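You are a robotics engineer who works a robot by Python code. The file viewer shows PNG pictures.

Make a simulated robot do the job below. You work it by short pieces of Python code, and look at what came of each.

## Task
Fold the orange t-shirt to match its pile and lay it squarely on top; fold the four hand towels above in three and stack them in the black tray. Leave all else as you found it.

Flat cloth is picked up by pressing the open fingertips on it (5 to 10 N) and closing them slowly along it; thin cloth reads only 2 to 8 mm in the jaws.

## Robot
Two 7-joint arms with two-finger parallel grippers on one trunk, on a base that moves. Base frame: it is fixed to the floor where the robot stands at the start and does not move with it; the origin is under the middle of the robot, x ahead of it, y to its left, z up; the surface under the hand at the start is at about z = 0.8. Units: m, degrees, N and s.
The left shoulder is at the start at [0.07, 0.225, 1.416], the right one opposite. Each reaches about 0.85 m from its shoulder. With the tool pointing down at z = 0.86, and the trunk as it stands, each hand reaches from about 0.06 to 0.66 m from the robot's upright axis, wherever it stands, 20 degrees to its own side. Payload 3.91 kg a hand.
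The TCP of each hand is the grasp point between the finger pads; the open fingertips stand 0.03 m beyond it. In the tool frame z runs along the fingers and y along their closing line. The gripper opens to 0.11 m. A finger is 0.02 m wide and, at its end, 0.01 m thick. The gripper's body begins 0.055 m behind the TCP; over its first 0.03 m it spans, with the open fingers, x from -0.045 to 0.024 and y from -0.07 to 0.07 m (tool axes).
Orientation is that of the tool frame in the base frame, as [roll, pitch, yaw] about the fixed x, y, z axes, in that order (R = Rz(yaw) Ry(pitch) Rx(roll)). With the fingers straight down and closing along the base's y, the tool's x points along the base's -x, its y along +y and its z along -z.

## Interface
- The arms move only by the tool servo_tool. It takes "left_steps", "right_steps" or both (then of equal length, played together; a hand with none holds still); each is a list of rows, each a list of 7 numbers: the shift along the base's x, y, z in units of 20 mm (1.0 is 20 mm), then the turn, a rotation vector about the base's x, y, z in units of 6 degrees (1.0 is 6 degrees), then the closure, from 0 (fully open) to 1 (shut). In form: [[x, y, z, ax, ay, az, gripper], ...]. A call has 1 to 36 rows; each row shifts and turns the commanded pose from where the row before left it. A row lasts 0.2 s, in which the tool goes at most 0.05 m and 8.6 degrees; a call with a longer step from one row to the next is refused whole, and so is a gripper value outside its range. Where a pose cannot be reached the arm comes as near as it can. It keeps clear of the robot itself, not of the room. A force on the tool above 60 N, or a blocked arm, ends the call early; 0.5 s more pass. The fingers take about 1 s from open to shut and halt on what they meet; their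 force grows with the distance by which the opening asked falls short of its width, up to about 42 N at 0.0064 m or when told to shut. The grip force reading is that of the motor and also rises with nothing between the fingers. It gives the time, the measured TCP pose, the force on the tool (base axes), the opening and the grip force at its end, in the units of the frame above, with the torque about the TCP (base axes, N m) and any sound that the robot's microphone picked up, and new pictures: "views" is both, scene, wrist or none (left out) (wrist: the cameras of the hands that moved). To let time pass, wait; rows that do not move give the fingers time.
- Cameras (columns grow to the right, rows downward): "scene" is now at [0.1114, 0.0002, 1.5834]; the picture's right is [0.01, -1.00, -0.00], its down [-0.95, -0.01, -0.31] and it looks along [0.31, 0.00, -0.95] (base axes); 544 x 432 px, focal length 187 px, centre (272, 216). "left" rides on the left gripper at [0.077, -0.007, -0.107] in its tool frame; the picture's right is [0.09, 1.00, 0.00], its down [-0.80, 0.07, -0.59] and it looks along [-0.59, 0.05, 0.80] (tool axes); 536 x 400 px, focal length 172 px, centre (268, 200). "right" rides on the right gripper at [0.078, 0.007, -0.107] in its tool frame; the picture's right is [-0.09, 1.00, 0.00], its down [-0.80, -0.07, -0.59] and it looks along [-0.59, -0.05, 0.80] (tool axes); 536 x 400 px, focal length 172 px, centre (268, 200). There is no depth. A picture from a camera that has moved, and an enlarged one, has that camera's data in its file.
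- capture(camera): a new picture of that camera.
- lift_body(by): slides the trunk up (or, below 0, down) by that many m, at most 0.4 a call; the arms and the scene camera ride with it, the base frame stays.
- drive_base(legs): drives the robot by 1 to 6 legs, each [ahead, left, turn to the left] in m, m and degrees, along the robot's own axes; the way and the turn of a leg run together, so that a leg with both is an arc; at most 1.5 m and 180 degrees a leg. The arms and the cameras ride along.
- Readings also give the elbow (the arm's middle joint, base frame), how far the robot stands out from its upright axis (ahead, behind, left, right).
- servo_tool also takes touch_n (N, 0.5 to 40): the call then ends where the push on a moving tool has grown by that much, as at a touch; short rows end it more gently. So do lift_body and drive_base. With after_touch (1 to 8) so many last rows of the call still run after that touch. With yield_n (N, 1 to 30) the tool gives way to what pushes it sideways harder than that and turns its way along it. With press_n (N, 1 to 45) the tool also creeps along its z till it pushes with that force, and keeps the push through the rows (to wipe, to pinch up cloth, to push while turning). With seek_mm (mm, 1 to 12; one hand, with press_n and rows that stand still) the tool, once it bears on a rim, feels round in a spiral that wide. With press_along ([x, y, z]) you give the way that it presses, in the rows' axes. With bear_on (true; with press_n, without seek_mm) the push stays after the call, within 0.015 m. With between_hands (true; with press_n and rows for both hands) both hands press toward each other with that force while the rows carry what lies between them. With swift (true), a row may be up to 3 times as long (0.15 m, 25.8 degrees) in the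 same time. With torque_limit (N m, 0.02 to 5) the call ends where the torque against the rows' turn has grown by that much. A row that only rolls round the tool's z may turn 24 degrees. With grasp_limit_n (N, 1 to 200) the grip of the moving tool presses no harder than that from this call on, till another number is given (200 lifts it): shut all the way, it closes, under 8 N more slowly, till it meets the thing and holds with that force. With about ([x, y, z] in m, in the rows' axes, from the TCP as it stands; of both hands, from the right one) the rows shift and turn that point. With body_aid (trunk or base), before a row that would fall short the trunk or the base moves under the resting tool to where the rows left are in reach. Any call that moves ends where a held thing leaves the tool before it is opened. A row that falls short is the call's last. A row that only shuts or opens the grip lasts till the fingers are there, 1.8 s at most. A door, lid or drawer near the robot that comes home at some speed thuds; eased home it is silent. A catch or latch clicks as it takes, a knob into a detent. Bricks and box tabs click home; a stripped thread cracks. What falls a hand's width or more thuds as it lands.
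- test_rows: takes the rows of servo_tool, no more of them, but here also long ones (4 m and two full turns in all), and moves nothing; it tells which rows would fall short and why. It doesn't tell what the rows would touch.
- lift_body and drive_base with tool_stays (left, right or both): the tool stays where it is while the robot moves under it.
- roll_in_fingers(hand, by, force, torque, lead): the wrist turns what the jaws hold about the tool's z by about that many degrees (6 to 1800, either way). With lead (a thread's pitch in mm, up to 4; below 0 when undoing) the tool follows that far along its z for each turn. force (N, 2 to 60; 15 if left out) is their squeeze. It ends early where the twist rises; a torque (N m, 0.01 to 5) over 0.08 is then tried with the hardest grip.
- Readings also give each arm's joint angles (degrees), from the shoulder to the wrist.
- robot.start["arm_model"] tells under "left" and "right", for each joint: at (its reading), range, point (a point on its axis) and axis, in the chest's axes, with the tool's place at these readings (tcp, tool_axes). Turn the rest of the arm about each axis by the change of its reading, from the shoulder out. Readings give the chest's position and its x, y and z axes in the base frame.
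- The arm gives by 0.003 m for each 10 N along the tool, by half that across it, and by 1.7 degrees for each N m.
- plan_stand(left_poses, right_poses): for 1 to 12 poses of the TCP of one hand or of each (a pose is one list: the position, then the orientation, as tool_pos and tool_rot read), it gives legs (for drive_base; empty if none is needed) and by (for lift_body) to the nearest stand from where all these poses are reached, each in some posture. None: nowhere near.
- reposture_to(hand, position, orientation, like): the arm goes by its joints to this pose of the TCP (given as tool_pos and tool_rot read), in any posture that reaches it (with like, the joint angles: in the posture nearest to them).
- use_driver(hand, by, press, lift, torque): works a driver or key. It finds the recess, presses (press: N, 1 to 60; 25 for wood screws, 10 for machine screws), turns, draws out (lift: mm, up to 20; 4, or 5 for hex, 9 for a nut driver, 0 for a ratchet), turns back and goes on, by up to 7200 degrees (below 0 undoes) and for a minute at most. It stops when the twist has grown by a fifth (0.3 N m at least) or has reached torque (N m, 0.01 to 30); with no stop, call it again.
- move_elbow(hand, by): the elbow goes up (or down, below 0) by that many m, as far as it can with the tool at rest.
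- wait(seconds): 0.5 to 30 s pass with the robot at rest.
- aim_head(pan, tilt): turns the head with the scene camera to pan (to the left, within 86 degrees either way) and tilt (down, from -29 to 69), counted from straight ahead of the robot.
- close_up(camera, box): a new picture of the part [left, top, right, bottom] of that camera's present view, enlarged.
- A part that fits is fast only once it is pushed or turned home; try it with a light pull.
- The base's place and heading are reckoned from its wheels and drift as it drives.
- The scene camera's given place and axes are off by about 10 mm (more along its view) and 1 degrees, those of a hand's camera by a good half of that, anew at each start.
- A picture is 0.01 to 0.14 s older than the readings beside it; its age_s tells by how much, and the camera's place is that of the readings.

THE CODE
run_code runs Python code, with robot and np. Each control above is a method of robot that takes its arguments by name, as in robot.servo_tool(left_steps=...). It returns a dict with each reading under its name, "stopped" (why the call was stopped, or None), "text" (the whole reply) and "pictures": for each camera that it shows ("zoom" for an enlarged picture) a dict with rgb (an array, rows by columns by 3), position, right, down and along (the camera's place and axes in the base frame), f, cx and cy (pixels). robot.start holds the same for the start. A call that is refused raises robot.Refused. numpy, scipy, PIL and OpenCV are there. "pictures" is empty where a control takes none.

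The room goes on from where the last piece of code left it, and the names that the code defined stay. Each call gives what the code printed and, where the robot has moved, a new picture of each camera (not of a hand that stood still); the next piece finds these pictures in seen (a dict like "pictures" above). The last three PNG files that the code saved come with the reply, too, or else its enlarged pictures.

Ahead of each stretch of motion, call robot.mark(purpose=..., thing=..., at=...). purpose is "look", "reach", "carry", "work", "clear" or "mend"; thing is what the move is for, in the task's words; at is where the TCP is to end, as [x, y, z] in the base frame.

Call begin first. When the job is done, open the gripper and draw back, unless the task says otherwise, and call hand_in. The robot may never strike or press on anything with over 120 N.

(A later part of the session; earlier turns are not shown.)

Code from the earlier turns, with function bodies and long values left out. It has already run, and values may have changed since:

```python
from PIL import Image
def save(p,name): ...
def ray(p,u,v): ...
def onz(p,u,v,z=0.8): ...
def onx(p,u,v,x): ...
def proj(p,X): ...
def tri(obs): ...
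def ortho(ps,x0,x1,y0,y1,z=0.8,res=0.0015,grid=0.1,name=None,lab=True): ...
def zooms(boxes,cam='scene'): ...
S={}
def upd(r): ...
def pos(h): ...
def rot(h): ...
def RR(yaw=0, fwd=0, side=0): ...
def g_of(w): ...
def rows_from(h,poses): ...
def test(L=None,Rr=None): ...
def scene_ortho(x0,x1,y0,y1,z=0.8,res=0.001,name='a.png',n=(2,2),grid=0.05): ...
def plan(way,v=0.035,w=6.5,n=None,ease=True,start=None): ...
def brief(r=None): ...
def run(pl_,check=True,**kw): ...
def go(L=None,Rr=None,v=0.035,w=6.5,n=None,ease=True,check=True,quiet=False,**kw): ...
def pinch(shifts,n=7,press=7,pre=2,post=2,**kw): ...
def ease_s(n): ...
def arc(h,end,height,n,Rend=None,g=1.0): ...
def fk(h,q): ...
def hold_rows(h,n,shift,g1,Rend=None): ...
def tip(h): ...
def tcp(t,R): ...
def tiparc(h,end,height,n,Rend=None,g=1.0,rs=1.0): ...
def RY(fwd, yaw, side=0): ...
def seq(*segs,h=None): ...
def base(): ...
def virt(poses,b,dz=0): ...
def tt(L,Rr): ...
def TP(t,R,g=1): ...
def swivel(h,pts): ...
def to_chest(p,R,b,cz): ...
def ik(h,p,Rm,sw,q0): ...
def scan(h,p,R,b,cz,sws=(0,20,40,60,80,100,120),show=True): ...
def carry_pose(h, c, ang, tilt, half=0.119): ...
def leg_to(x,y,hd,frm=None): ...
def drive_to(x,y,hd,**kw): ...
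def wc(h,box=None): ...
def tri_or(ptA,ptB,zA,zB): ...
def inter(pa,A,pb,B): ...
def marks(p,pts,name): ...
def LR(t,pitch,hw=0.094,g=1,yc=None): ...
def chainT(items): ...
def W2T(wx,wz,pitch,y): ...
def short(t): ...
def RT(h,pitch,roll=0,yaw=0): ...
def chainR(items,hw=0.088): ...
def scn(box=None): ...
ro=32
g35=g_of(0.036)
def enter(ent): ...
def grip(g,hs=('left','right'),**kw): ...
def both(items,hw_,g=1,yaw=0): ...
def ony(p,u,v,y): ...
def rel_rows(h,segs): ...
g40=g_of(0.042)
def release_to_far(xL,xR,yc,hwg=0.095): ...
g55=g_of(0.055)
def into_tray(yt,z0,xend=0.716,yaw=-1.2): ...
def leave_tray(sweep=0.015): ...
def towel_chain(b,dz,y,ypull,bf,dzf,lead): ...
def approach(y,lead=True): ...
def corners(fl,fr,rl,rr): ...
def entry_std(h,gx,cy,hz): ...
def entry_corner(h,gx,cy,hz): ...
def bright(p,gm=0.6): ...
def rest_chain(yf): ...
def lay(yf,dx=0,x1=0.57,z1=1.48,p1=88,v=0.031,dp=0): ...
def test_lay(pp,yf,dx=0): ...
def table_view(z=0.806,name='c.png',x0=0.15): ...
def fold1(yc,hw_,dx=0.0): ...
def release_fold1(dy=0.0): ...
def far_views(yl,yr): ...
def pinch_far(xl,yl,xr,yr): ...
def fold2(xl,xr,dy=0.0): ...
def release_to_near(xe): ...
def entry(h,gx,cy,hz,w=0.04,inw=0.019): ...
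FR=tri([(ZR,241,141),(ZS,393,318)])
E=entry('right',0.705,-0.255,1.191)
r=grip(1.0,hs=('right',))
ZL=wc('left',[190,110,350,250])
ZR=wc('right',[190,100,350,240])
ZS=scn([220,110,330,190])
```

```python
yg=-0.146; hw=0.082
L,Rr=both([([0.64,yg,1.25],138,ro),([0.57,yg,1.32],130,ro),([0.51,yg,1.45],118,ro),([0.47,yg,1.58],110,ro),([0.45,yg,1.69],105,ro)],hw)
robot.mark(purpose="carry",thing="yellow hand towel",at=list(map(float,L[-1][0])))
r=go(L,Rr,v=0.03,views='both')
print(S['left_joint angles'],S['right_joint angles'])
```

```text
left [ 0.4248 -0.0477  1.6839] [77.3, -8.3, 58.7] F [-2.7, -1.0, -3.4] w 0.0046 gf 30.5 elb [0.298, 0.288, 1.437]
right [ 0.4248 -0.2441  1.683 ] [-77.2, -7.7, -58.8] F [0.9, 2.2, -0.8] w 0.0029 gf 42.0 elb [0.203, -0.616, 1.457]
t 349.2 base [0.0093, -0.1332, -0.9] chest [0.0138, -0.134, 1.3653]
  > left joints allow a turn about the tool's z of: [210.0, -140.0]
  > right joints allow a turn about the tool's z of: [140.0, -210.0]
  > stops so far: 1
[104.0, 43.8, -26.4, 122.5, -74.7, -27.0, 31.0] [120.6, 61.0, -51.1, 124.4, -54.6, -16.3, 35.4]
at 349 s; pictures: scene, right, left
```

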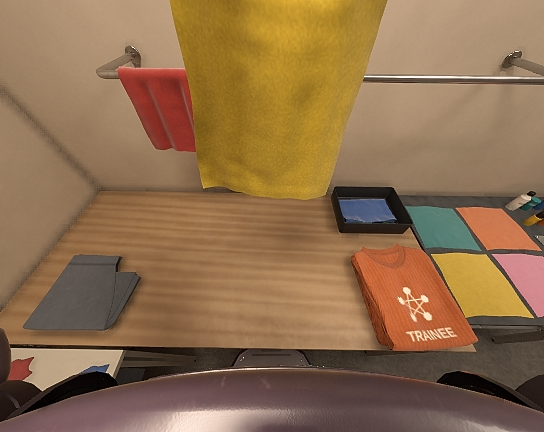

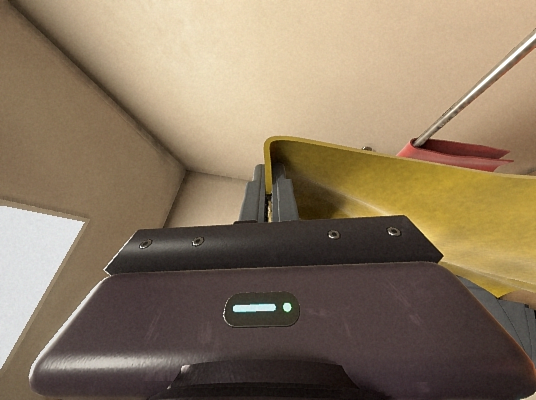

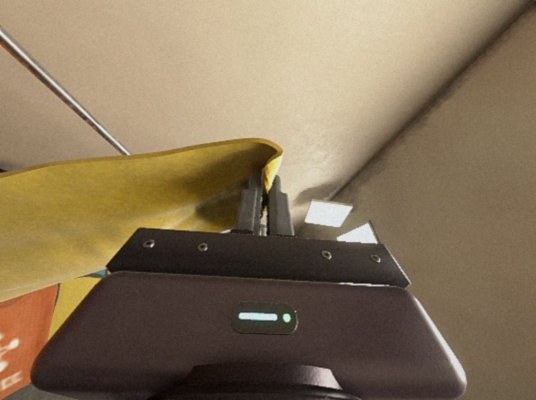

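```python
for yf,dx in [(-0.146,-0.03),(-0.135,-0.03),(-0.135,-0.02)]:
    pp=lay(yf,dx=dx); print(yf,dx,len(pp['left']),test_lay(pp,yf,dx))
```

```text
-0.146 -0.03 32 every row is in reach
-0.135 -0.03 32 every row is in reach
-0.135 -0.02 33 every row is in reach
at 352 s; pictures: scene
```

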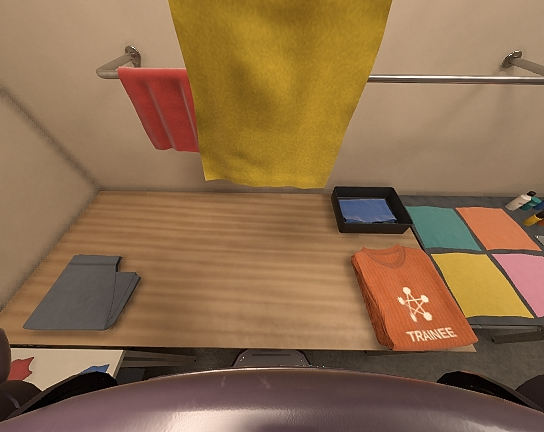

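```python
yf=-0.14; dx=-0.03
pp=lay(yf,dx=dx)
robot.mark(purpose="carry",thing="yellow hand towel",at=list(map(float,pp['left'][-1][0])))
r=run(pp,views='both'); brief(r)
print(S['left_joint angles'],S['right_joint angles'])
ps,raw=scene_ortho(0.18,0.72,-0.40,0.12,z=0.804)
```

```text
left [ 0.2243 -0.0417  0.9448] [178.0, 31.6, 89.1] F [-1.6, -0.5, -2.2] w 0.0043 gf 29.9 elb [0.124, 0.364, 1.247]
right [ 0.225  -0.238   0.9451] [-177.8, 32.1, -88.6] F [-0.6, 0.8, 0.3] w 0.0029 gf 42.1 elb [0.157, -0.638, 1.285]
t 359.5 base [0.0093, -0.1332, -0.9] chest [0.0126, -0.1336, 1.3651]
  > left joints allow a turn about the tool's z of: [200.0, -140.0]
  > right joints allow a turn about the tool's z of: [140.0, -210.0]
  > stops so far: 1
[13.1, 69.2, -66.2, 134.6, -36.4, -26.1, 30.2] [49.1, 70.9, -104.0, 134.3, -27.9, -21.2, 33.7]
at 360 s; pictures: scene, right, left, a.png
```

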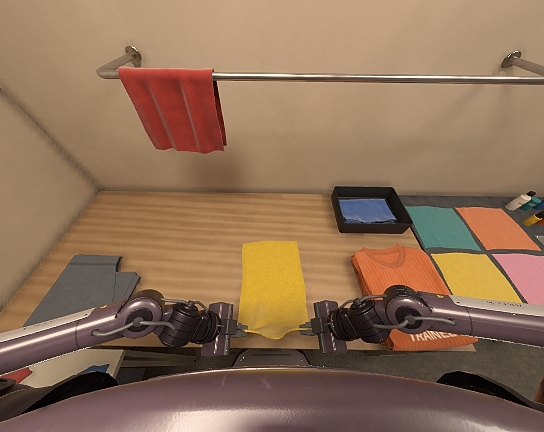

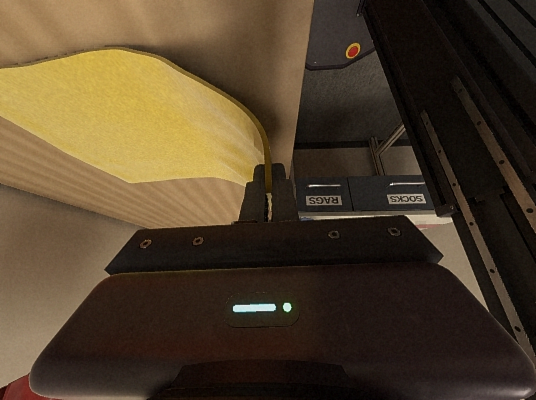

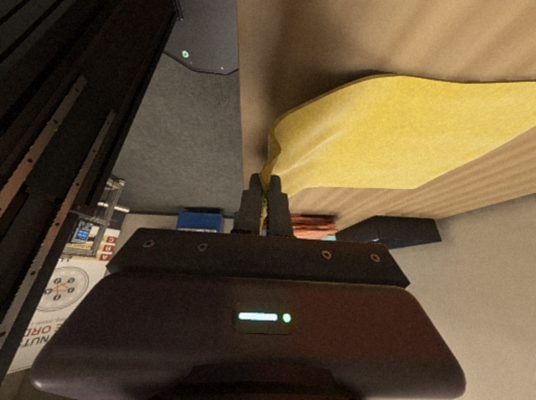

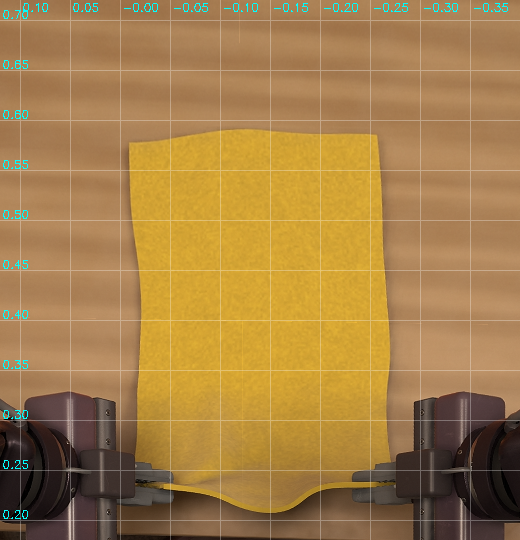

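```python
yc=-0.143; dx=-0.028
robot.mark(purpose="work",thing="yellow hand towel, first fold",at=list(map(float,tcp([0.403+dx,yc+0.087,0.824],RT('left',-13,ro)))))
r=fold1(yc,0.087,dx=dx)
ps,raw=scene_ortho(0.18,0.72,-0.40,0.12,z=0.808)
```

```text
left [ 0.3806 -0.0408  0.8489] [-165.0, 31.3, 97.7] F [-2.4, 0.0, 0.6] w 0.0043 gf 30.0 elb [0.222, 0.272, 1.169]
right [ 0.3801 -0.2455  0.8488] [165.3, 30.8, -97.8] F [-2.0, 1.8, 0.2] w 0.0029 gf 41.8 elb [0.262, -0.556, 1.234]
t 362.5 base [0.0093, -0.1332, -0.9] chest [0.0148, -0.1336, 1.3652]
  > left joints allow a turn about the tool's z of: [240.0, -150.0]
  > right joints allow a turn about the tool's z of: [150.0, -230.0]
  > stops so far: 1
at 363 s; pictures: scene, right, left, a.png
```

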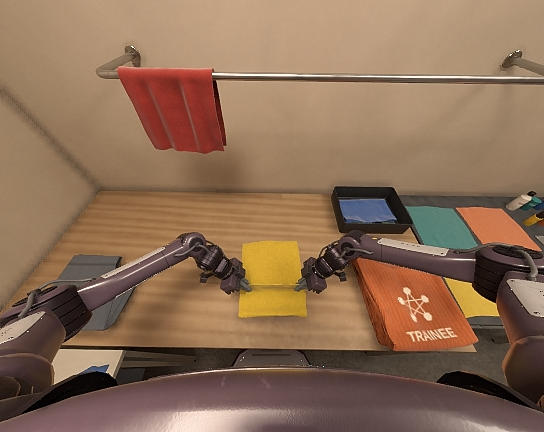

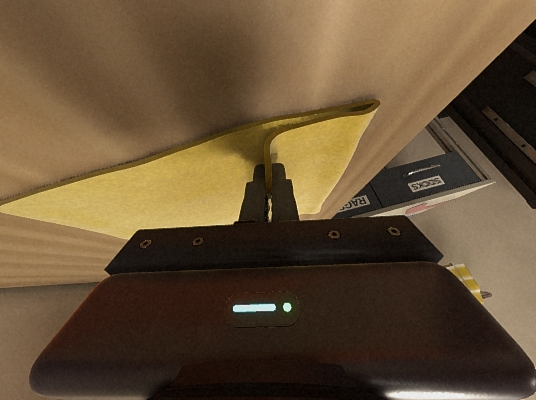

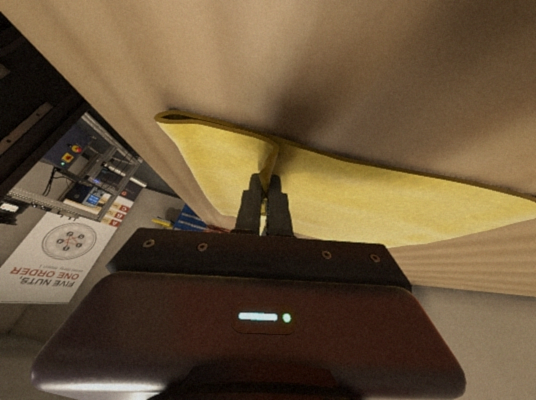

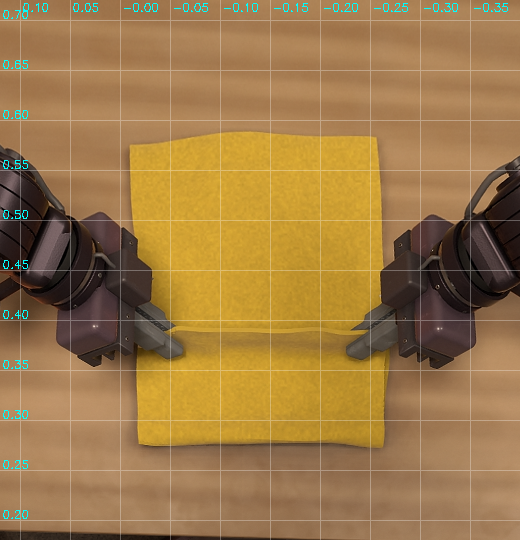

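```python
robot.mark(purpose="reach",thing="yellow hand towel, far edge",at=list(map(float,tcp([0.569,-0.039,0.835],RT('left',-3,0)))))
r=release_to_far(0.585,0.590,-0.134,hwg=0.097); brief(r)
far_views(-0.037,-0.231)
ps,raw=scene_ortho(0.18,0.72,-0.40,0.12,z=0.808,name='c.png')
```

```text
left [ 0.5706 -0.0371  0.8637] [-177.1, 0.0, 89.9] F [-0.6, -0.9, -1.1] w 0.0422 gf 0.1 elb [0.354, 0.107, 1.235]
right [ 0.5753 -0.2315  0.8651] [176.8, 0.4, -90.1] F [-1.0, 1.6, 0.4] w 0.0419 gf 0.0 elb [0.358, -0.355, 1.262]
t 366.6 base [0.0093, -0.1332, -0.9] chest [0.017, -0.1335, 1.3648]
  > left joints allow a turn about the tool's z of: [240.0, -270.0]
  > right joints allow a turn about the tool's z of: [270.0, -240.0]
  > stops so far: 1
views start at y 0.03300000000000001 -0.161
at 367 s; pictures: scene, right, left, a.png, b.png, c.png
```

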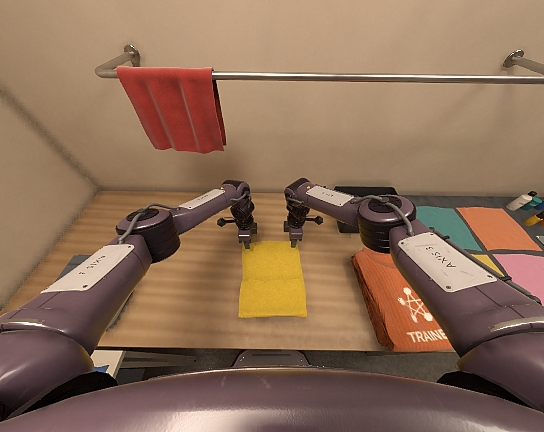

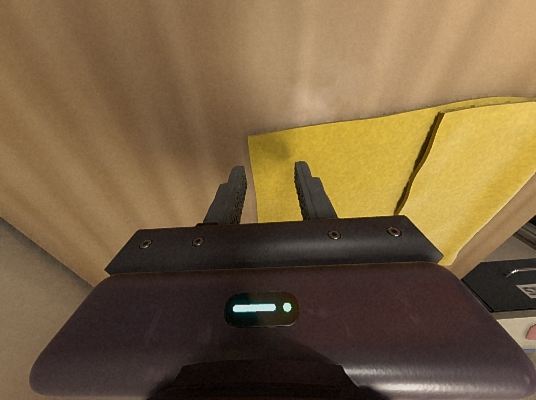

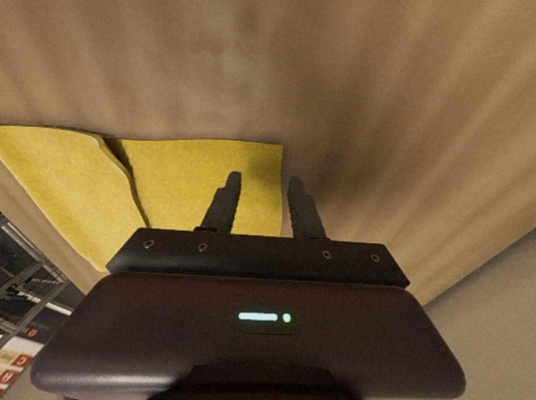

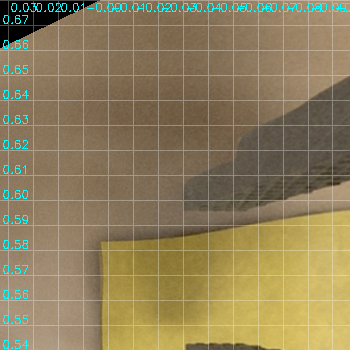

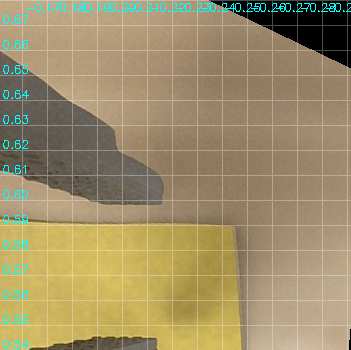

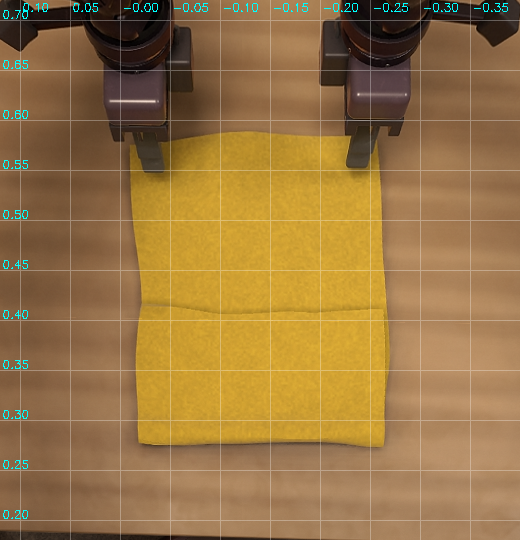

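```python
robot.mark(purpose="reach",thing="yellow hand towel, far edge",at=list(map(float,tcp([0.552,-0.033,0.805],RT('left',-3,0)))))
r=pinch_far(0.585,-0.033,0.590,-0.230)
ZL=wc('left',[190,110,350,250]); ZR=wc('right',[190,100,350,240])
Image.fromarray(np.hstack([bright(ZL)['rgb'],bright(ZR)['rgb']])).save('a.png')
```

```text
left [ 0.5532 -0.0333  0.8325] [-176.9, 0.1, 90.2] F [1.9, -2.8, 5.6] w 0.0071 gf 11.8 elb [0.345, 0.109, 1.219]
right [ 0.5564 -0.2294  0.8337] [177.0, 0.2, -89.9] F [0.3, 2.0, 6.6] w 0.0043 gf 41.9 elb [0.351, -0.355, 1.243]
t 371.4 base [0.0094, -0.1332, -0.9] chest [0.0152, -0.1335, 1.3648]
  > left joints allow a turn about the tool's z of: [240.0, -260.0]
  > right joints allow a turn about the tool's z of: [260.0, -240.0]
  > stops so far: 1
[ 0.5516 -0.0334  0.8025] [ 0.5548 -0.2293  0.8037]
at 372 s; pictures: scene, right, left, a.png
```

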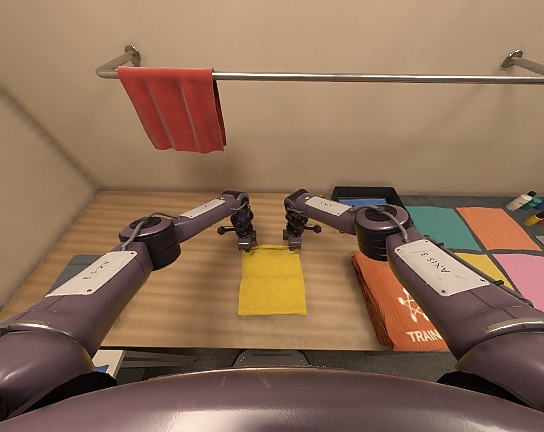

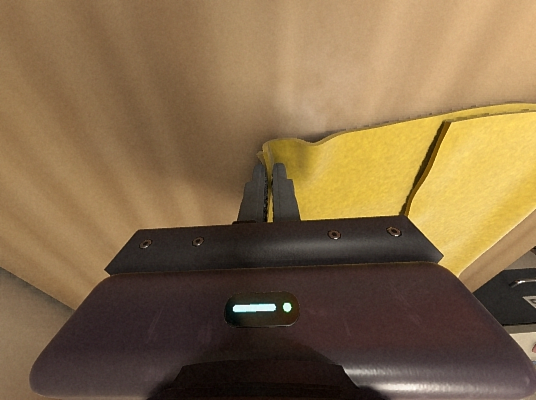

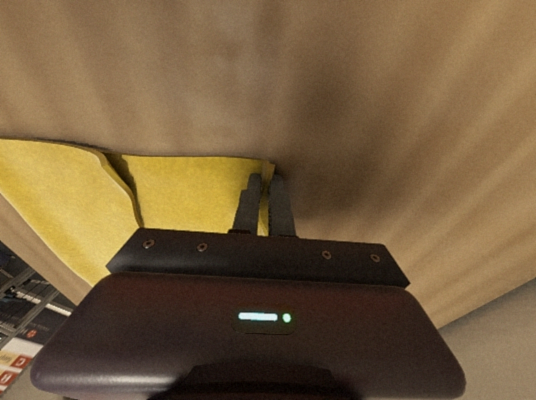

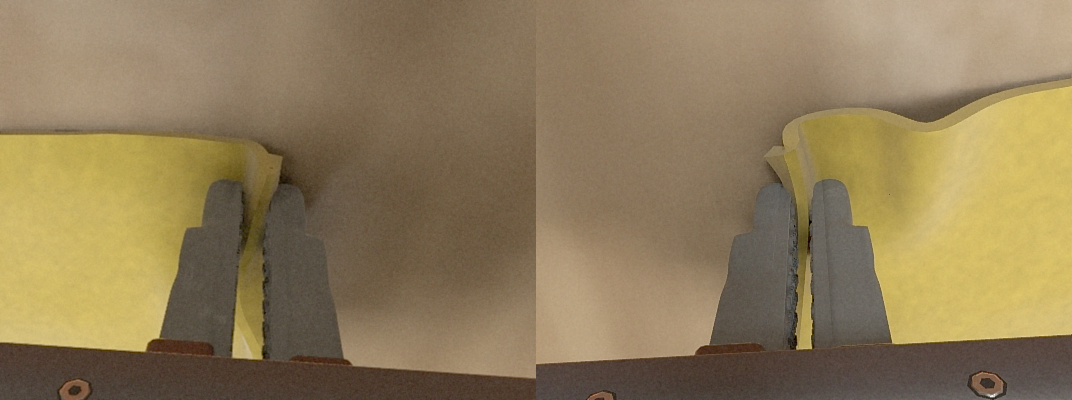

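```python
robot.mark(purpose="work",thing="yellow hand towel, second fold",at=list(map(float,tcp([0.324,-0.041,0.828],RT('left',35,0)))))
r=fold2(0.284,0.283,dy=-0.008); brief(r)
ps,raw=scene_ortho(0.18,0.62,-0.40,0.12,z=0.812,name='c.png')
ZL=wc('left',[150,90,410,250]); ZR=wc('right',[130,80,390,240])
Image.fromarray(np.hstack([bright(ZL)['rgb'],bright(ZR)['rgb']])).save('a.png')
```

```text
left [ 0.3071 -0.0408  0.8492] [145.2, 0.0, 89.8] F [-0.9, 0.5, -1.7] w 0.0056 gf 5.2 elb [0.331, 0.2, 1.235]
right [ 0.3087 -0.238   0.8488] [-145.0, -0.4, -90.3] F [-1.1, 1.7, 0.2] w 0.004 gf 42.0 elb [0.335, -0.455, 1.247]
t 376.2 base [0.0093, -0.1332, -0.9] chest [0.0143, -0.1335, 1.3659]
  > left joints allow a turn about the tool's z of: [290.0, -280.0]
  > right joints allow a turn about the tool's z of: [280.0, -280.0]
  > stops so far: 1
at 376 s; pictures: scene, right, left, c.png, a.png
```

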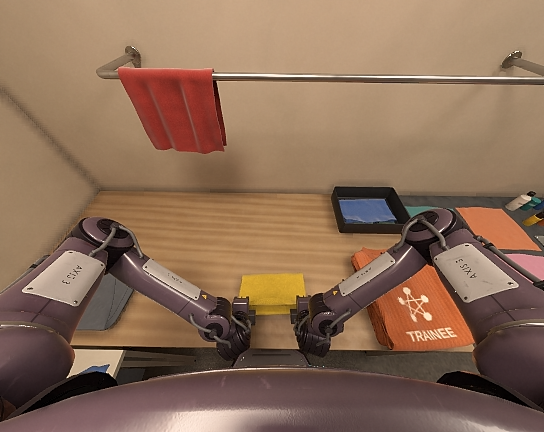

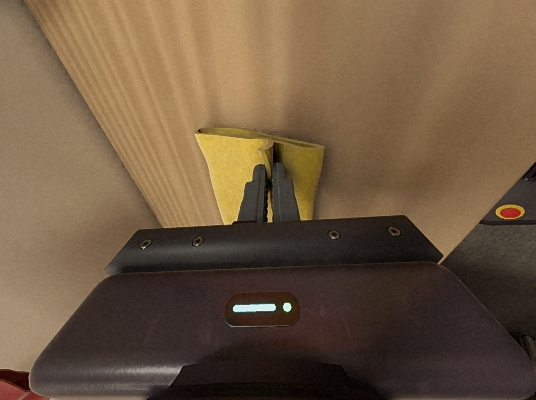

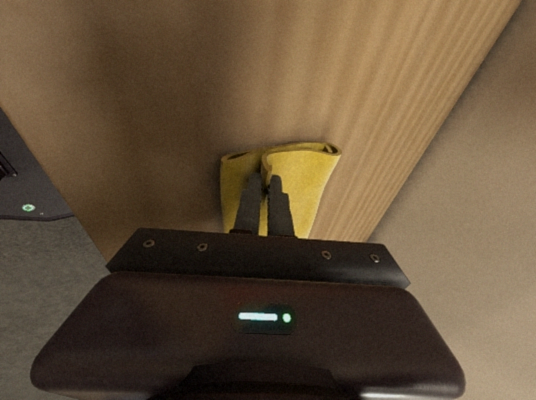

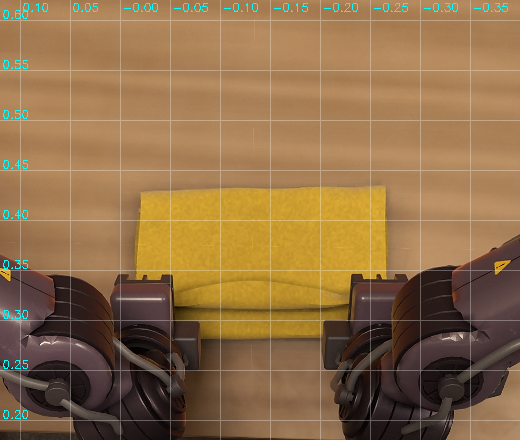

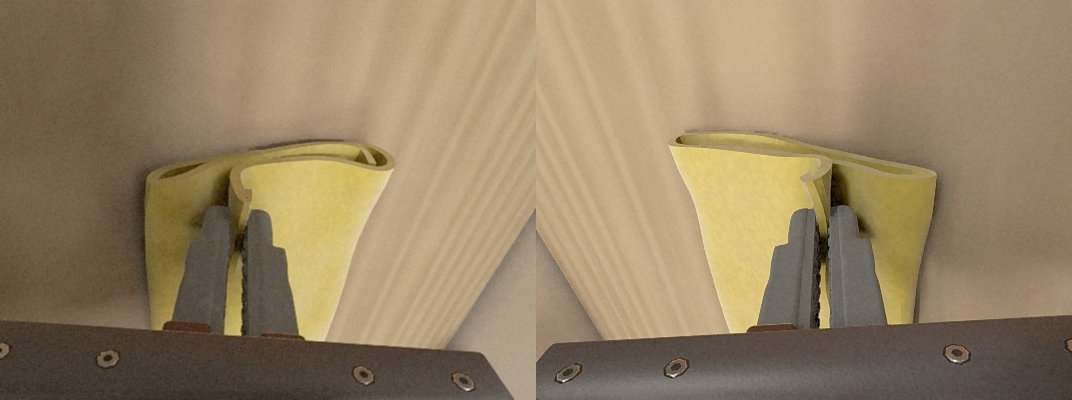

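```python
ZS=scn([232,262,312,326]); save(ZS,'c.png')
ZL=wc('left',[215,130,345,230]); ZR=wc('right',[190,115,330,220])
Image.fromarray(np.hstack([bright(ZL)['rgb'],bright(ZR)['rgb']])).save('a.png')
```

```text
at 376 s; pictures: c.png, a.png
```

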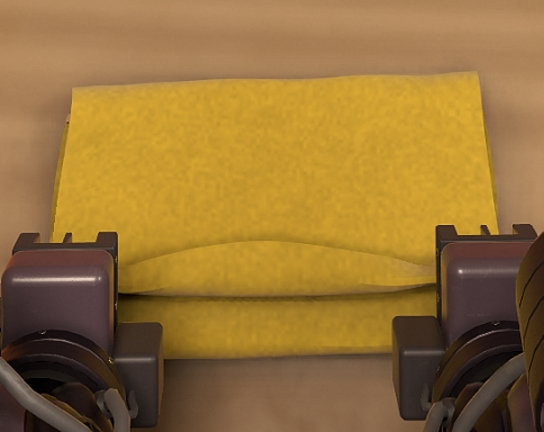

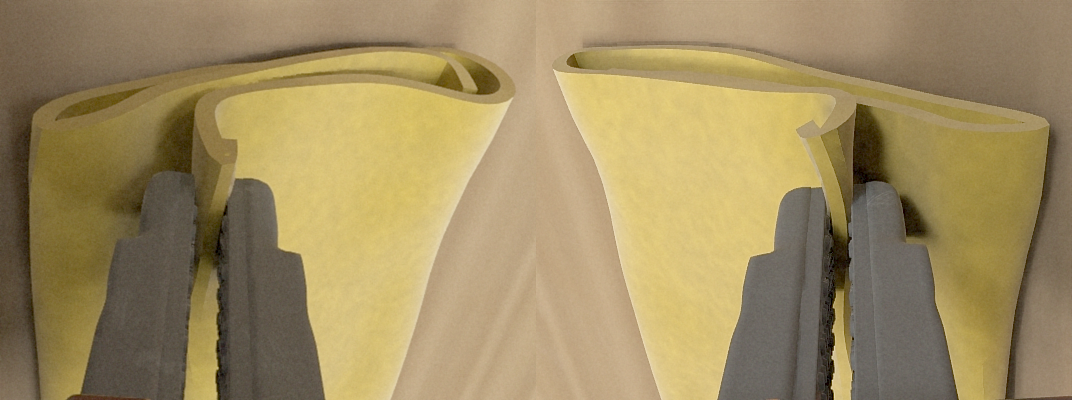

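```python
xe=0.286
pp={}
for h,s in (('left',1),('right',-1)):
    t=tip(h); R=RT(h,43,0)
    pp[h]=seq((t+[-0.003,s*0.004,0.003],R,1.0,3),(t+[-0.006,s*0.004,0.010],R,g35,3),(t+[-0.006,s*0.004,0.010],R,g35,1),(t+[-0.037,0,0.014],RT(h,28,0),g40,4),([xe+0.008,t[1]-s*0.004,0.856],RT(h,16,0),g55,3),([xe+0.014,t[1]-s*0.005,0.853],RT(h,15,0),g55,1),h=h)
robot.mark(purpose="clear",thing="yellow hand towel, second fold",at=list(map(float,pp['left'][-1][0])))
r=run(pp,views='both'); brief(r)
ps,raw=scene_ortho(0.18,0.62,-0.40,0.12,z=0.812,name='c.png')
ZL=wc('left',[190,100,410,250]); ZR=wc('right',[130,90,350,240])
Image.fromarray(np.hstack([bright(ZL)['rgb'],bright(ZR)['rgb']])).save('a.png')
```

```text
left [ 0.2923 -0.0457  0.8821] [164.8, -0.1, 90.2] F [-1.4, 0.6, 0.6] w 0.0551 gf 0.1 elb [0.212, 0.263, 1.154]
right [ 0.2924 -0.2325  0.8826] [-164.8, 0.3, -90.2] F [-0.6, 0.8, -0.2] w 0.055 gf 0.1 elb [0.332, -0.484, 1.267]
t 379.8 base [0.0093, -0.1332, -0.9] chest [0.014, -0.1333, 1.3644]
  > left joints allow a turn about the tool's z of: [280.0, -300.0]
  > right joints allow a turn about the tool's z of: [300.0, -270.0]
  > stops so far: 1
at 380 s; pictures: scene, right, left, c.png, a.png
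```

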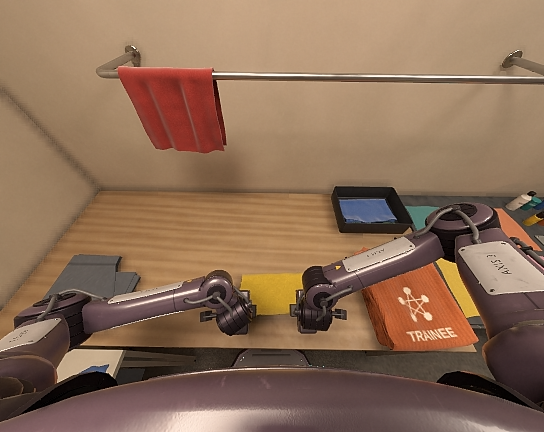

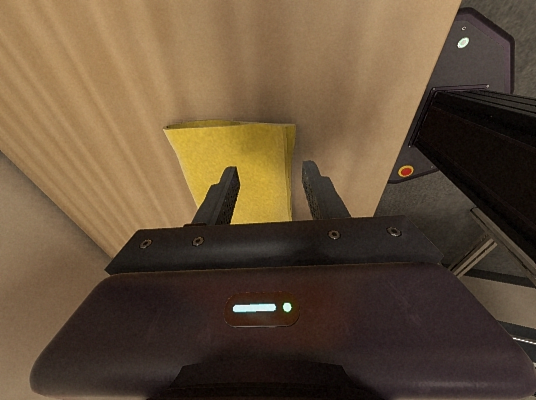

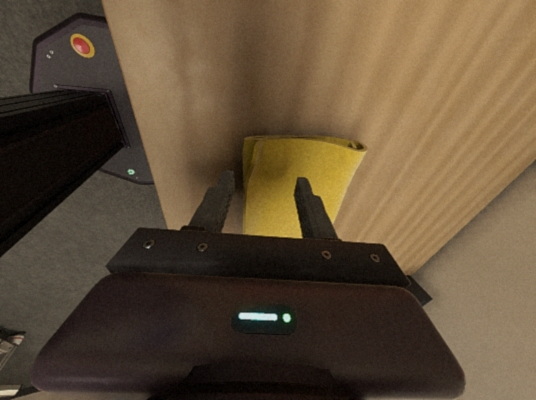

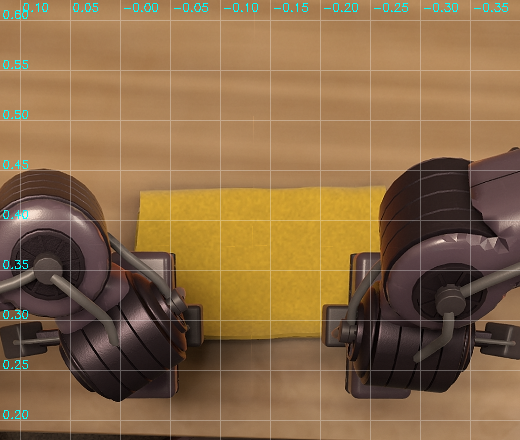

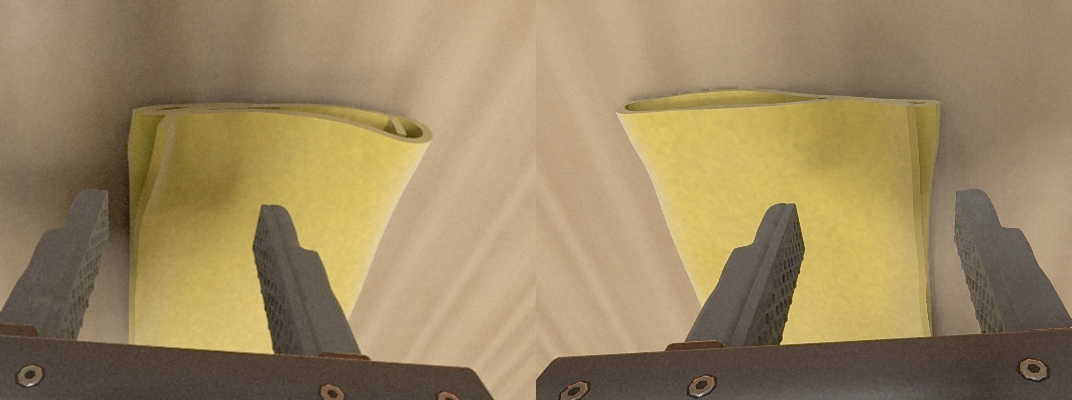

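```python
print('L fold',onz(ZL,133,112,0.806),onz(ZL,130,230,0.806),'hem',onz(ZL,166,116,0.813),onz(ZL,143,215,0.813),'far',onz(ZL,431,138,0.812))
print('R fold',onz(ZR,940-536,102,0.806),onz(ZR,931-536,230,0.806),'hem',onz(ZR,915-536,104,0.813),onz(ZR,921-536,230,0.813),'far',onz(ZR,617-536,110,0.812))
```

```text
L fold [ 0.2894 -0.0179  0.806 ] [ 0.2884 -0.0766  0.806 ] hem [ 0.3021 -0.0172  0.813 ] [ 0.2935 -0.0642  0.813 ] far [ 0.4447 -0.0284  0.812 ]
R fold [ 0.2828 -0.2592  0.806 ] [ 0.287  -0.2007  0.806 ] hem [ 0.2915 -0.2605  0.813 ] [ 0.2906 -0.2045  0.813 ] far [ 0.4366 -0.2618  0.812 ]
at 380 s; pictures: none, as the robot has not moved
```

```python
robot.mark(purpose="reach",thing="yellow hand towel, folded",at=list(map(float,tcp([0.312,-0.046,0.811],RT('left',15,0)))))
go([TP([0.312,-0.046,0.811],RT('left',15,0),g55)],[TP([0.308,-0.233,0.811],RT('right',15,0),g55)],v=0.014,quiet=True)
r=pinch({'left':[0.018,0,0],'right':[0.018,0,0]},n=8,pre=3,press=6)
print(tip('left'),tip('right'))
ZL=wc('left',[200,120,380,255]); ZR=wc('right',[140,110,320,245])
Image.fromarray(np.hstack([bright(ZL)['rgb'],bright(ZR)['rgb']])).save('a.png')
```

```text
left [ 0.3217 -0.0476  0.8389] [164.9, -0.1, 89.7] F [-1.6, -0.8, 6.7] w 0.0103 gf 39.1 elb [0.23, 0.259, 1.164]
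right [ 0.318  -0.233   0.8374] [-165.0, 0.0, -89.7] F [-2.1, 1.3, 6.4] w 0.0116 gf 40.3 elb [0.323, -0.485, 1.248]
t 384.0 base [0.0093, -0.1333, -0.9] chest [0.0125, -0.1335, 1.3653]
  > left joints allow a turn about the tool's z of: [260.0, -280.0]
  > right joints allow a turn about the tool's z of: [290.0, -260.0]
  > stops so far: 1
[ 0.3295 -0.0476  0.8099] [ 0.3258 -0.233   0.8084]
at 384 s; pictures: scene, right, left, a.png
```

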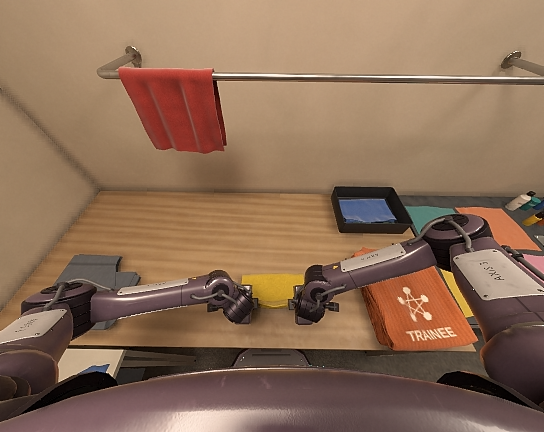

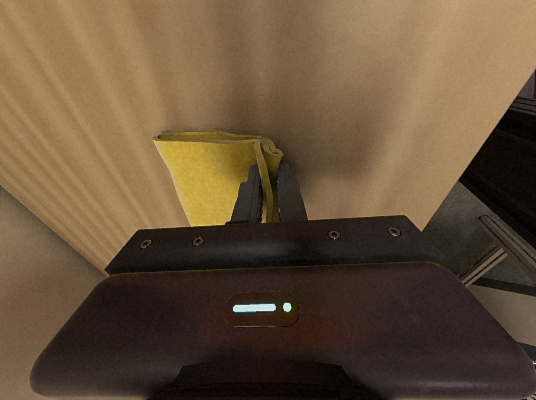

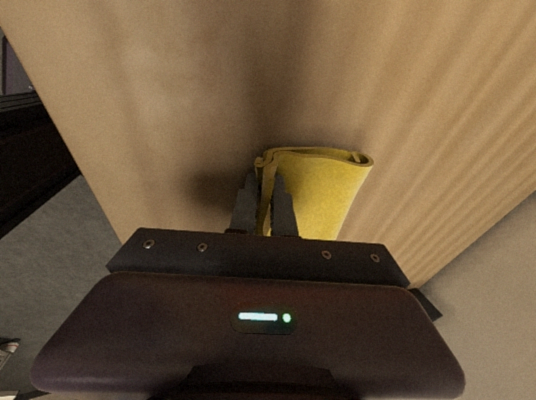

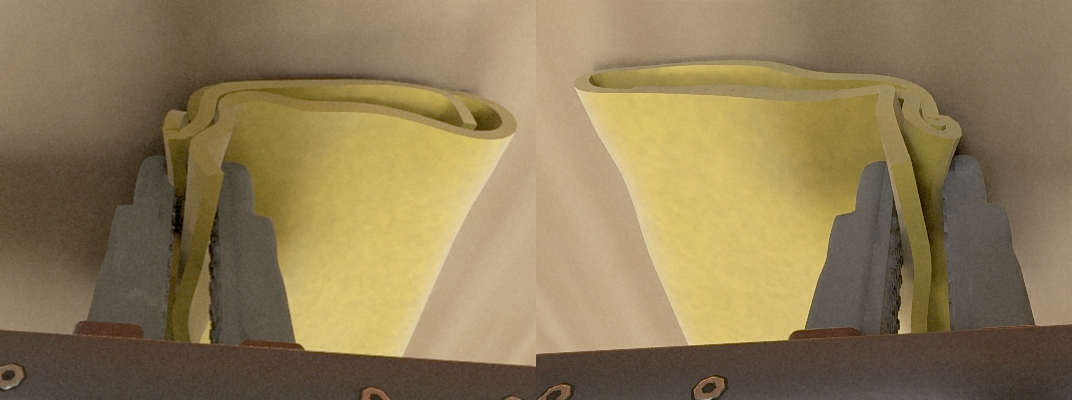

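```python
tl,tr=tip('left'),tip('right'); hw=(tl[1]-tr[1])/2; yc=(tl[1]+tr[1])/2
print(hw,yc)
L,Rr=both([([0.353,yc,0.875],18,0),([0.408,yc,0.965],26,0),([0.448,yc,1.025],35,0)],hw)
robot.mark(purpose="carry",thing="yellow hand towel, folded",at=list(map(float,L[-1][0])))
r=go(L,Rr,v=0.025)
ZL=wc('left',[180,100,360,240]); ZR=wc('right',[190,100,370,240])
Image.fromarray(np.hstack([bright(ZL)['rgb'],bright(ZR)['rgb']])).save('a.png')
```

```text
0.0926844882648972 -0.14027485672033163
left [ 0.4326 -0.0458  1.0472] [145.0, 0.2, 90.4] F [-1.5, -1.4, -1.3] w 0.0098 gf 37.0 elb [0.348, 0.229, 1.331]
right [ 0.4324 -0.2336  1.0483] [-145.3, -0.1, -90.2] F [-0.5, 2.4, -0.6] w 0.0106 gf 36.2 elb [0.344, -0.497, 1.377]
t 386.8 base [0.0093, -0.1332, -0.9] chest [0.0152, -0.1335, 1.3645]
  > left joints allow a turn about the tool's z of: [290.0, -80.0]
  > right joints allow a turn about the tool's z of: [80.0, -280.0]
  > stops so far: 1
at 387 s; pictures: scene, right, left, a.png
```

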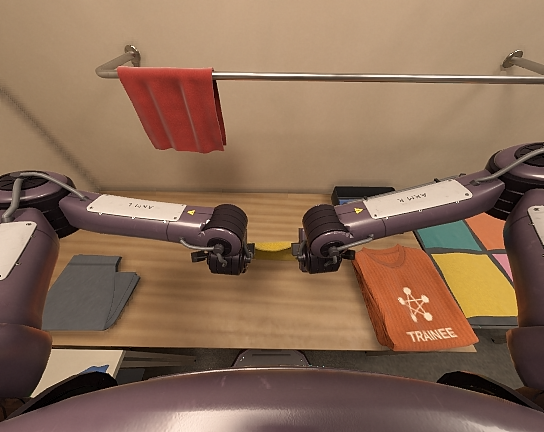

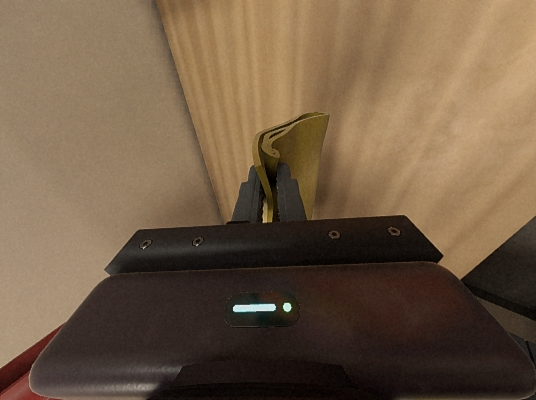

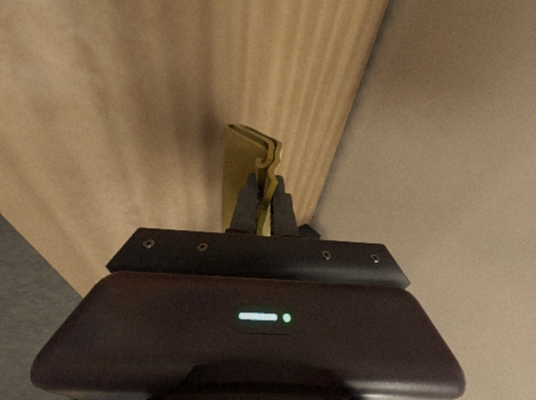

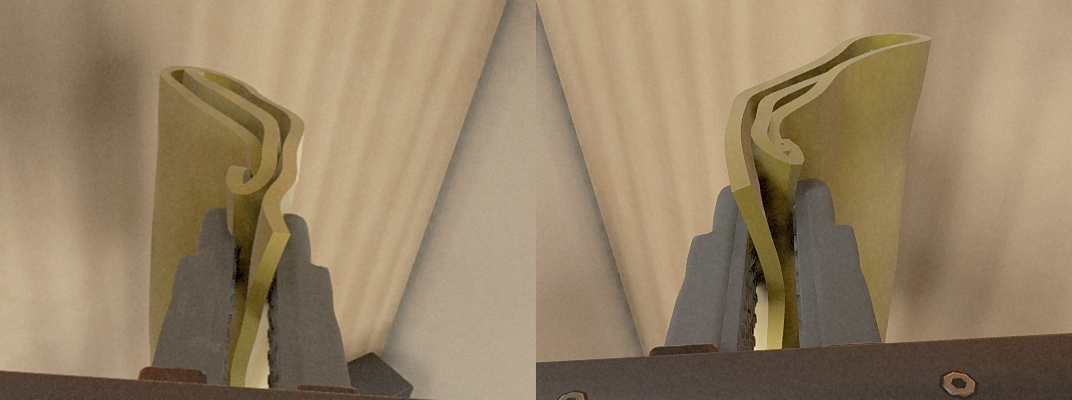

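```python
robot.mark(purpose="carry",thing="yellow hand towel, folded",at=[0.597,-0.351,1.047])
r=drive_to(0.175,-0.445,0); brief(r)
ps,raw=scene_ortho(0.5,0.98,-0.85,-0.35,z=0.83)
ZR=wc('right',[150,0,400,180]); save(bright(ZR),'b.png')
```

```text
left [ 0.5944 -0.3516  1.0468] [145.1, 0.1, 90.9] F [-1.5, -1.6, -2.0] w 0.0098 gf 37.5 elb [0.507, -0.078, 1.33]
right [ 0.5959 -0.5388  1.0475] [-145.3, -0.1, -89.7] F [-0.4, 3.4, 0.2] w 0.0107 gf 37.2 elb [0.5091, -0.802, 1.377]
t 389.8 base [0.1721, -0.4388, -0.5] chest [0.178, -0.4429, 1.3646]
  > stops so far: 1
at 391 s; pictures: scene, right, left, a.png, b.png
```

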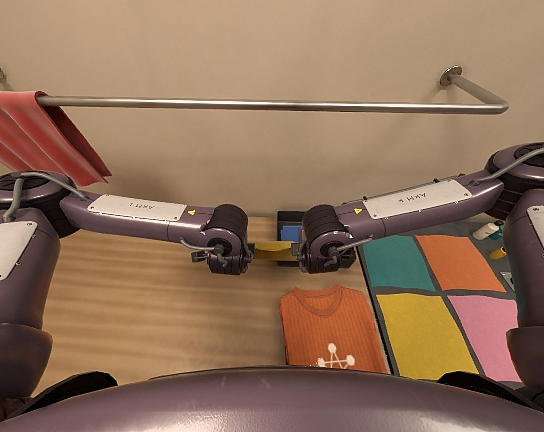

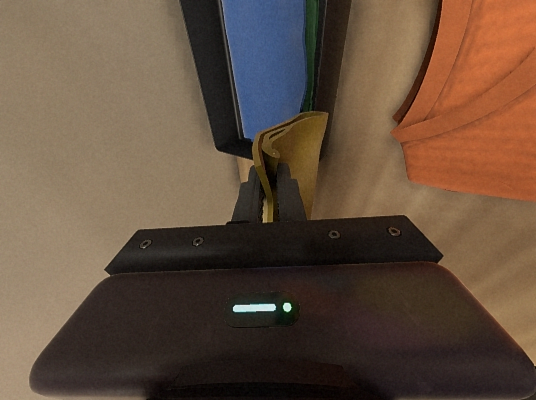

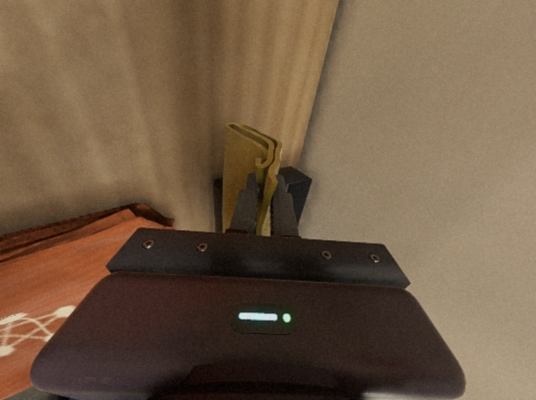

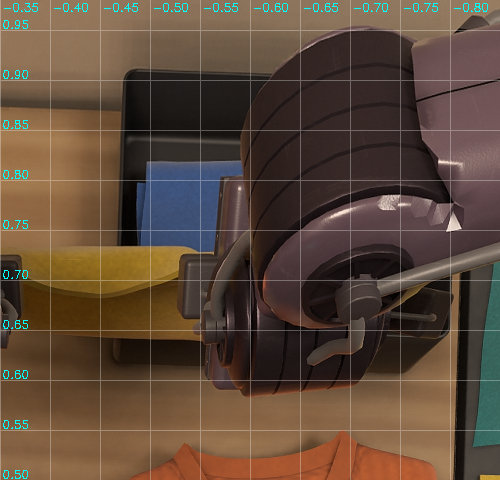

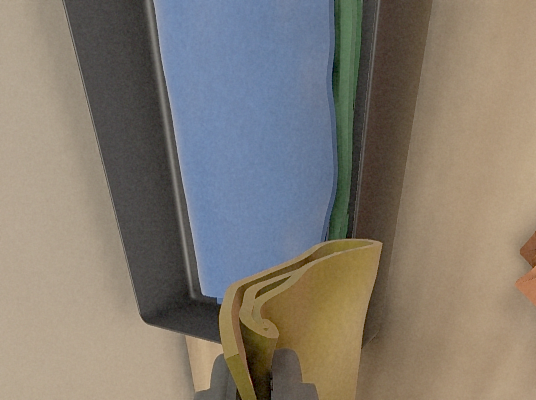

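```python
pp=into_tray(-0.617,0.833,xend=0.713)
robot.mark(purpose="carry",thing="yellow hand towel, folded",at=list(map(float,pp['left'][-1][0])))
r=run(pp,views='both'); brief(r)
ZL=wc('left',[190,110,400,250]); ZR=wc('right',[140,100,350,240])
Image.fromarray(np.hstack([bright(ZL)['rgb'],bright(ZR)['rgb']])).save('a.png')
ZS=scn([270,205,360,275]); save(ZS,'b.png')
```

```text
left [ 0.7082 -0.5244  0.887 ] [168.0, 0.0, 88.8] F [-0.6, -0.2, 1.6] w 0.0094 gf 35.0 elb [0.5181, -0.3, 1.275]
right [ 0.7041 -0.7089  0.8868] [-167.8, 0.1, -91.3] F [0.0, 2.3, -0.3] w 0.0102 gf 34.9 elb [0.47, -0.856, 1.321]
t 396.8 base [0.1721, -0.4389, -0.5] chest [0.1783, -0.4443, 1.3645]
  > left joints allow a turn about the tool's z of: [90.0, -200.0]
  > right joints allow a turn about the tool's z of: [150.0, -220.0]
  > stops so far: 1
at 397 s; pictures: scene, right, left, a.png, b.png
```

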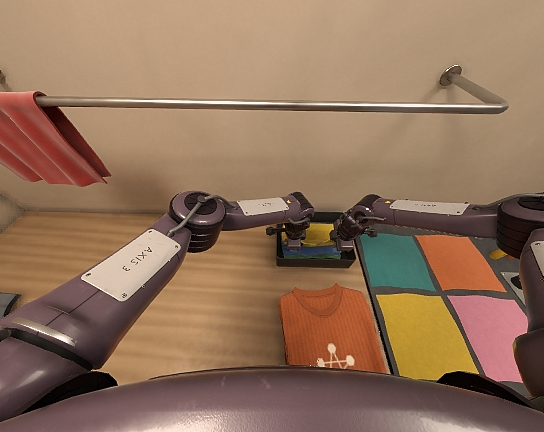

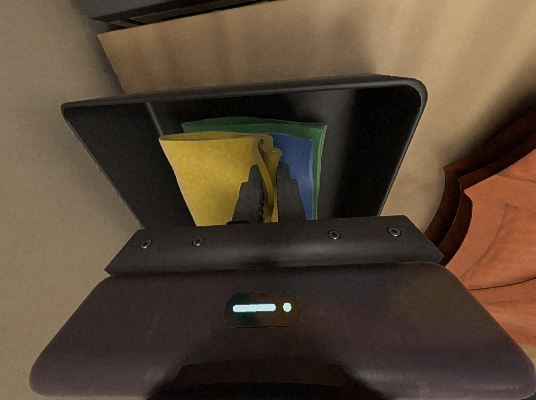

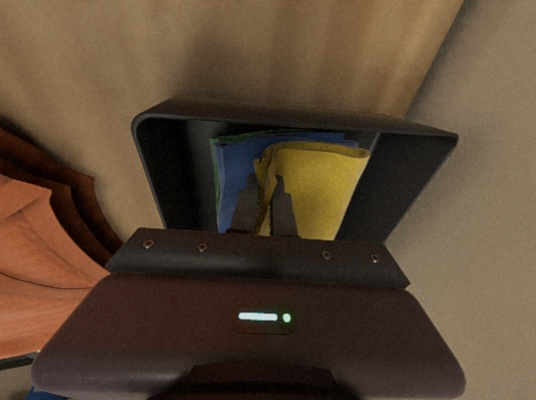

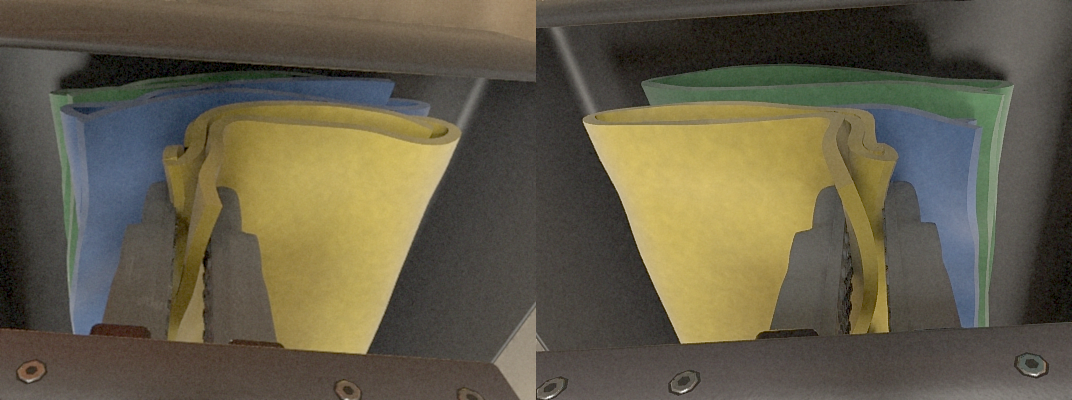

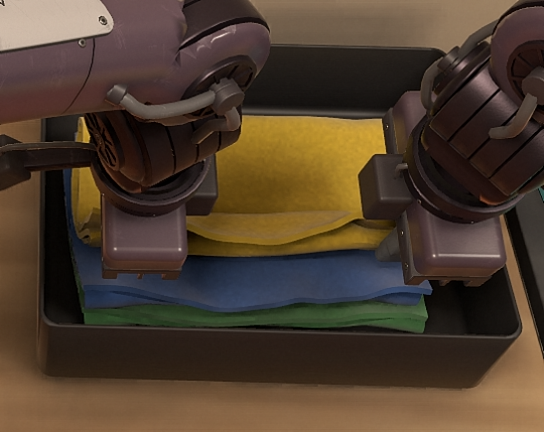

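```python
print('yellow far L',onz(ZL,461,135,0.845),'blue far L',onz(ZL,431,106,0.828),'blue near L',onz(ZL,62,112,0.826),'green near L',onz(ZL,51,94,0.813))
print('yellow far R',onz(ZR,584-536,120,0.843),'green far R',onz(ZR,642-536,82,0.812),'blue near R',onz(ZR,982-536,127,0.828),'green near R',onz(ZR,1013-536,87,0.813))
print(tip('left'),tip('right'))
```

```text
yellow far L [ 0.8294 -0.5019  0.845 ] blue far L [ 0.8246 -0.4958  0.828 ] blue near L [ 0.6721 -0.4978  0.826 ] green near L [ 0.6679 -0.4954  0.813 ]
yellow far R [ 0.8229 -0.7387  0.843 ] green far R [ 0.8152 -0.7447  0.812 ] blue near R [ 0.672  -0.7246  0.828 ] green near R [ 0.6616 -0.7336  0.813 ]
[ 0.7144 -0.5245  0.8577] [ 0.7104 -0.709   0.8575]
at 397 s; pictures: none, as the robot has not moved
```

```python
def leave_tray2(sweep=0.022,pull=0.004):
    pp={}
    for h,s in (('left',1),('right',-1)):
        t=tip(h)+[-pull,s*0.003,0.0]; R=RT(h,22,0,-1.2); R2=RT(h,12,0,-1.2)
        pp[h]=seq((t+[0,0,0.003],R,1.0,3),(t+[-0.008,0,0.006],R,g35,3),(t+[-0.008,0,0.006],R,g35,1),(t+[-0.008-sweep,0,0.018],R2,g35,3),([t[0]-0.032,t[1],max(0.925,t[2]+0.06)],R2,g35,3),([0.63,t[1],0.95],RT(h,20,12),g35,3),([0.60,t[1],0.955],RT(h,25,18),g35,1),h=h)
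    return pp
pp=leave_tray2()
robot.mark(purpose="clear",thing="yellow hand towel, folded",at=list(map(float,pp['left'][-1][0])))
r=run(pp,views='both'); brief(r)
ps,raw=scene_ortho(0.5,0.98,-0.85,-0.35,z=0.845,name='c.png')
ZL=wc('left',[245,70,405,220]); ZR=wc('right',[140,45,310,215])
Image.fromarray(np.hstack([bright(ZL)['rgb'],bright(ZR)['rgb']])).save('a.png')
ZS=scn([270,205,360,275]); save(ZS,'b.png')
```

```text
left [ 0.5869 -0.5115  0.9802] [153.8, 16.5, 82.2] F [0.1, 0.4, 0.3] w 0.0365 gf 0.1 elb [0.534, -0.157, 1.32]
right [ 0.5863 -0.7207  0.9805] [-154.0, 16.4, -82.1] F [1.0, 0.8, -0.6] w 0.0362 gf 0.1 elb [0.288, -0.964, 1.353]
t 401.6 base [0.1721, -0.4389, -0.5] chest [0.177, -0.4442, 1.3648]
  > left joints allow a turn about the tool's z of: [280.0, -270.0]
  > right joints allow a turn about the tool's z of: [150.0, -190.0]
  > stops so far: 1
at 402 s; pictures: scene, right, left, c.png, a.png, b.png
```

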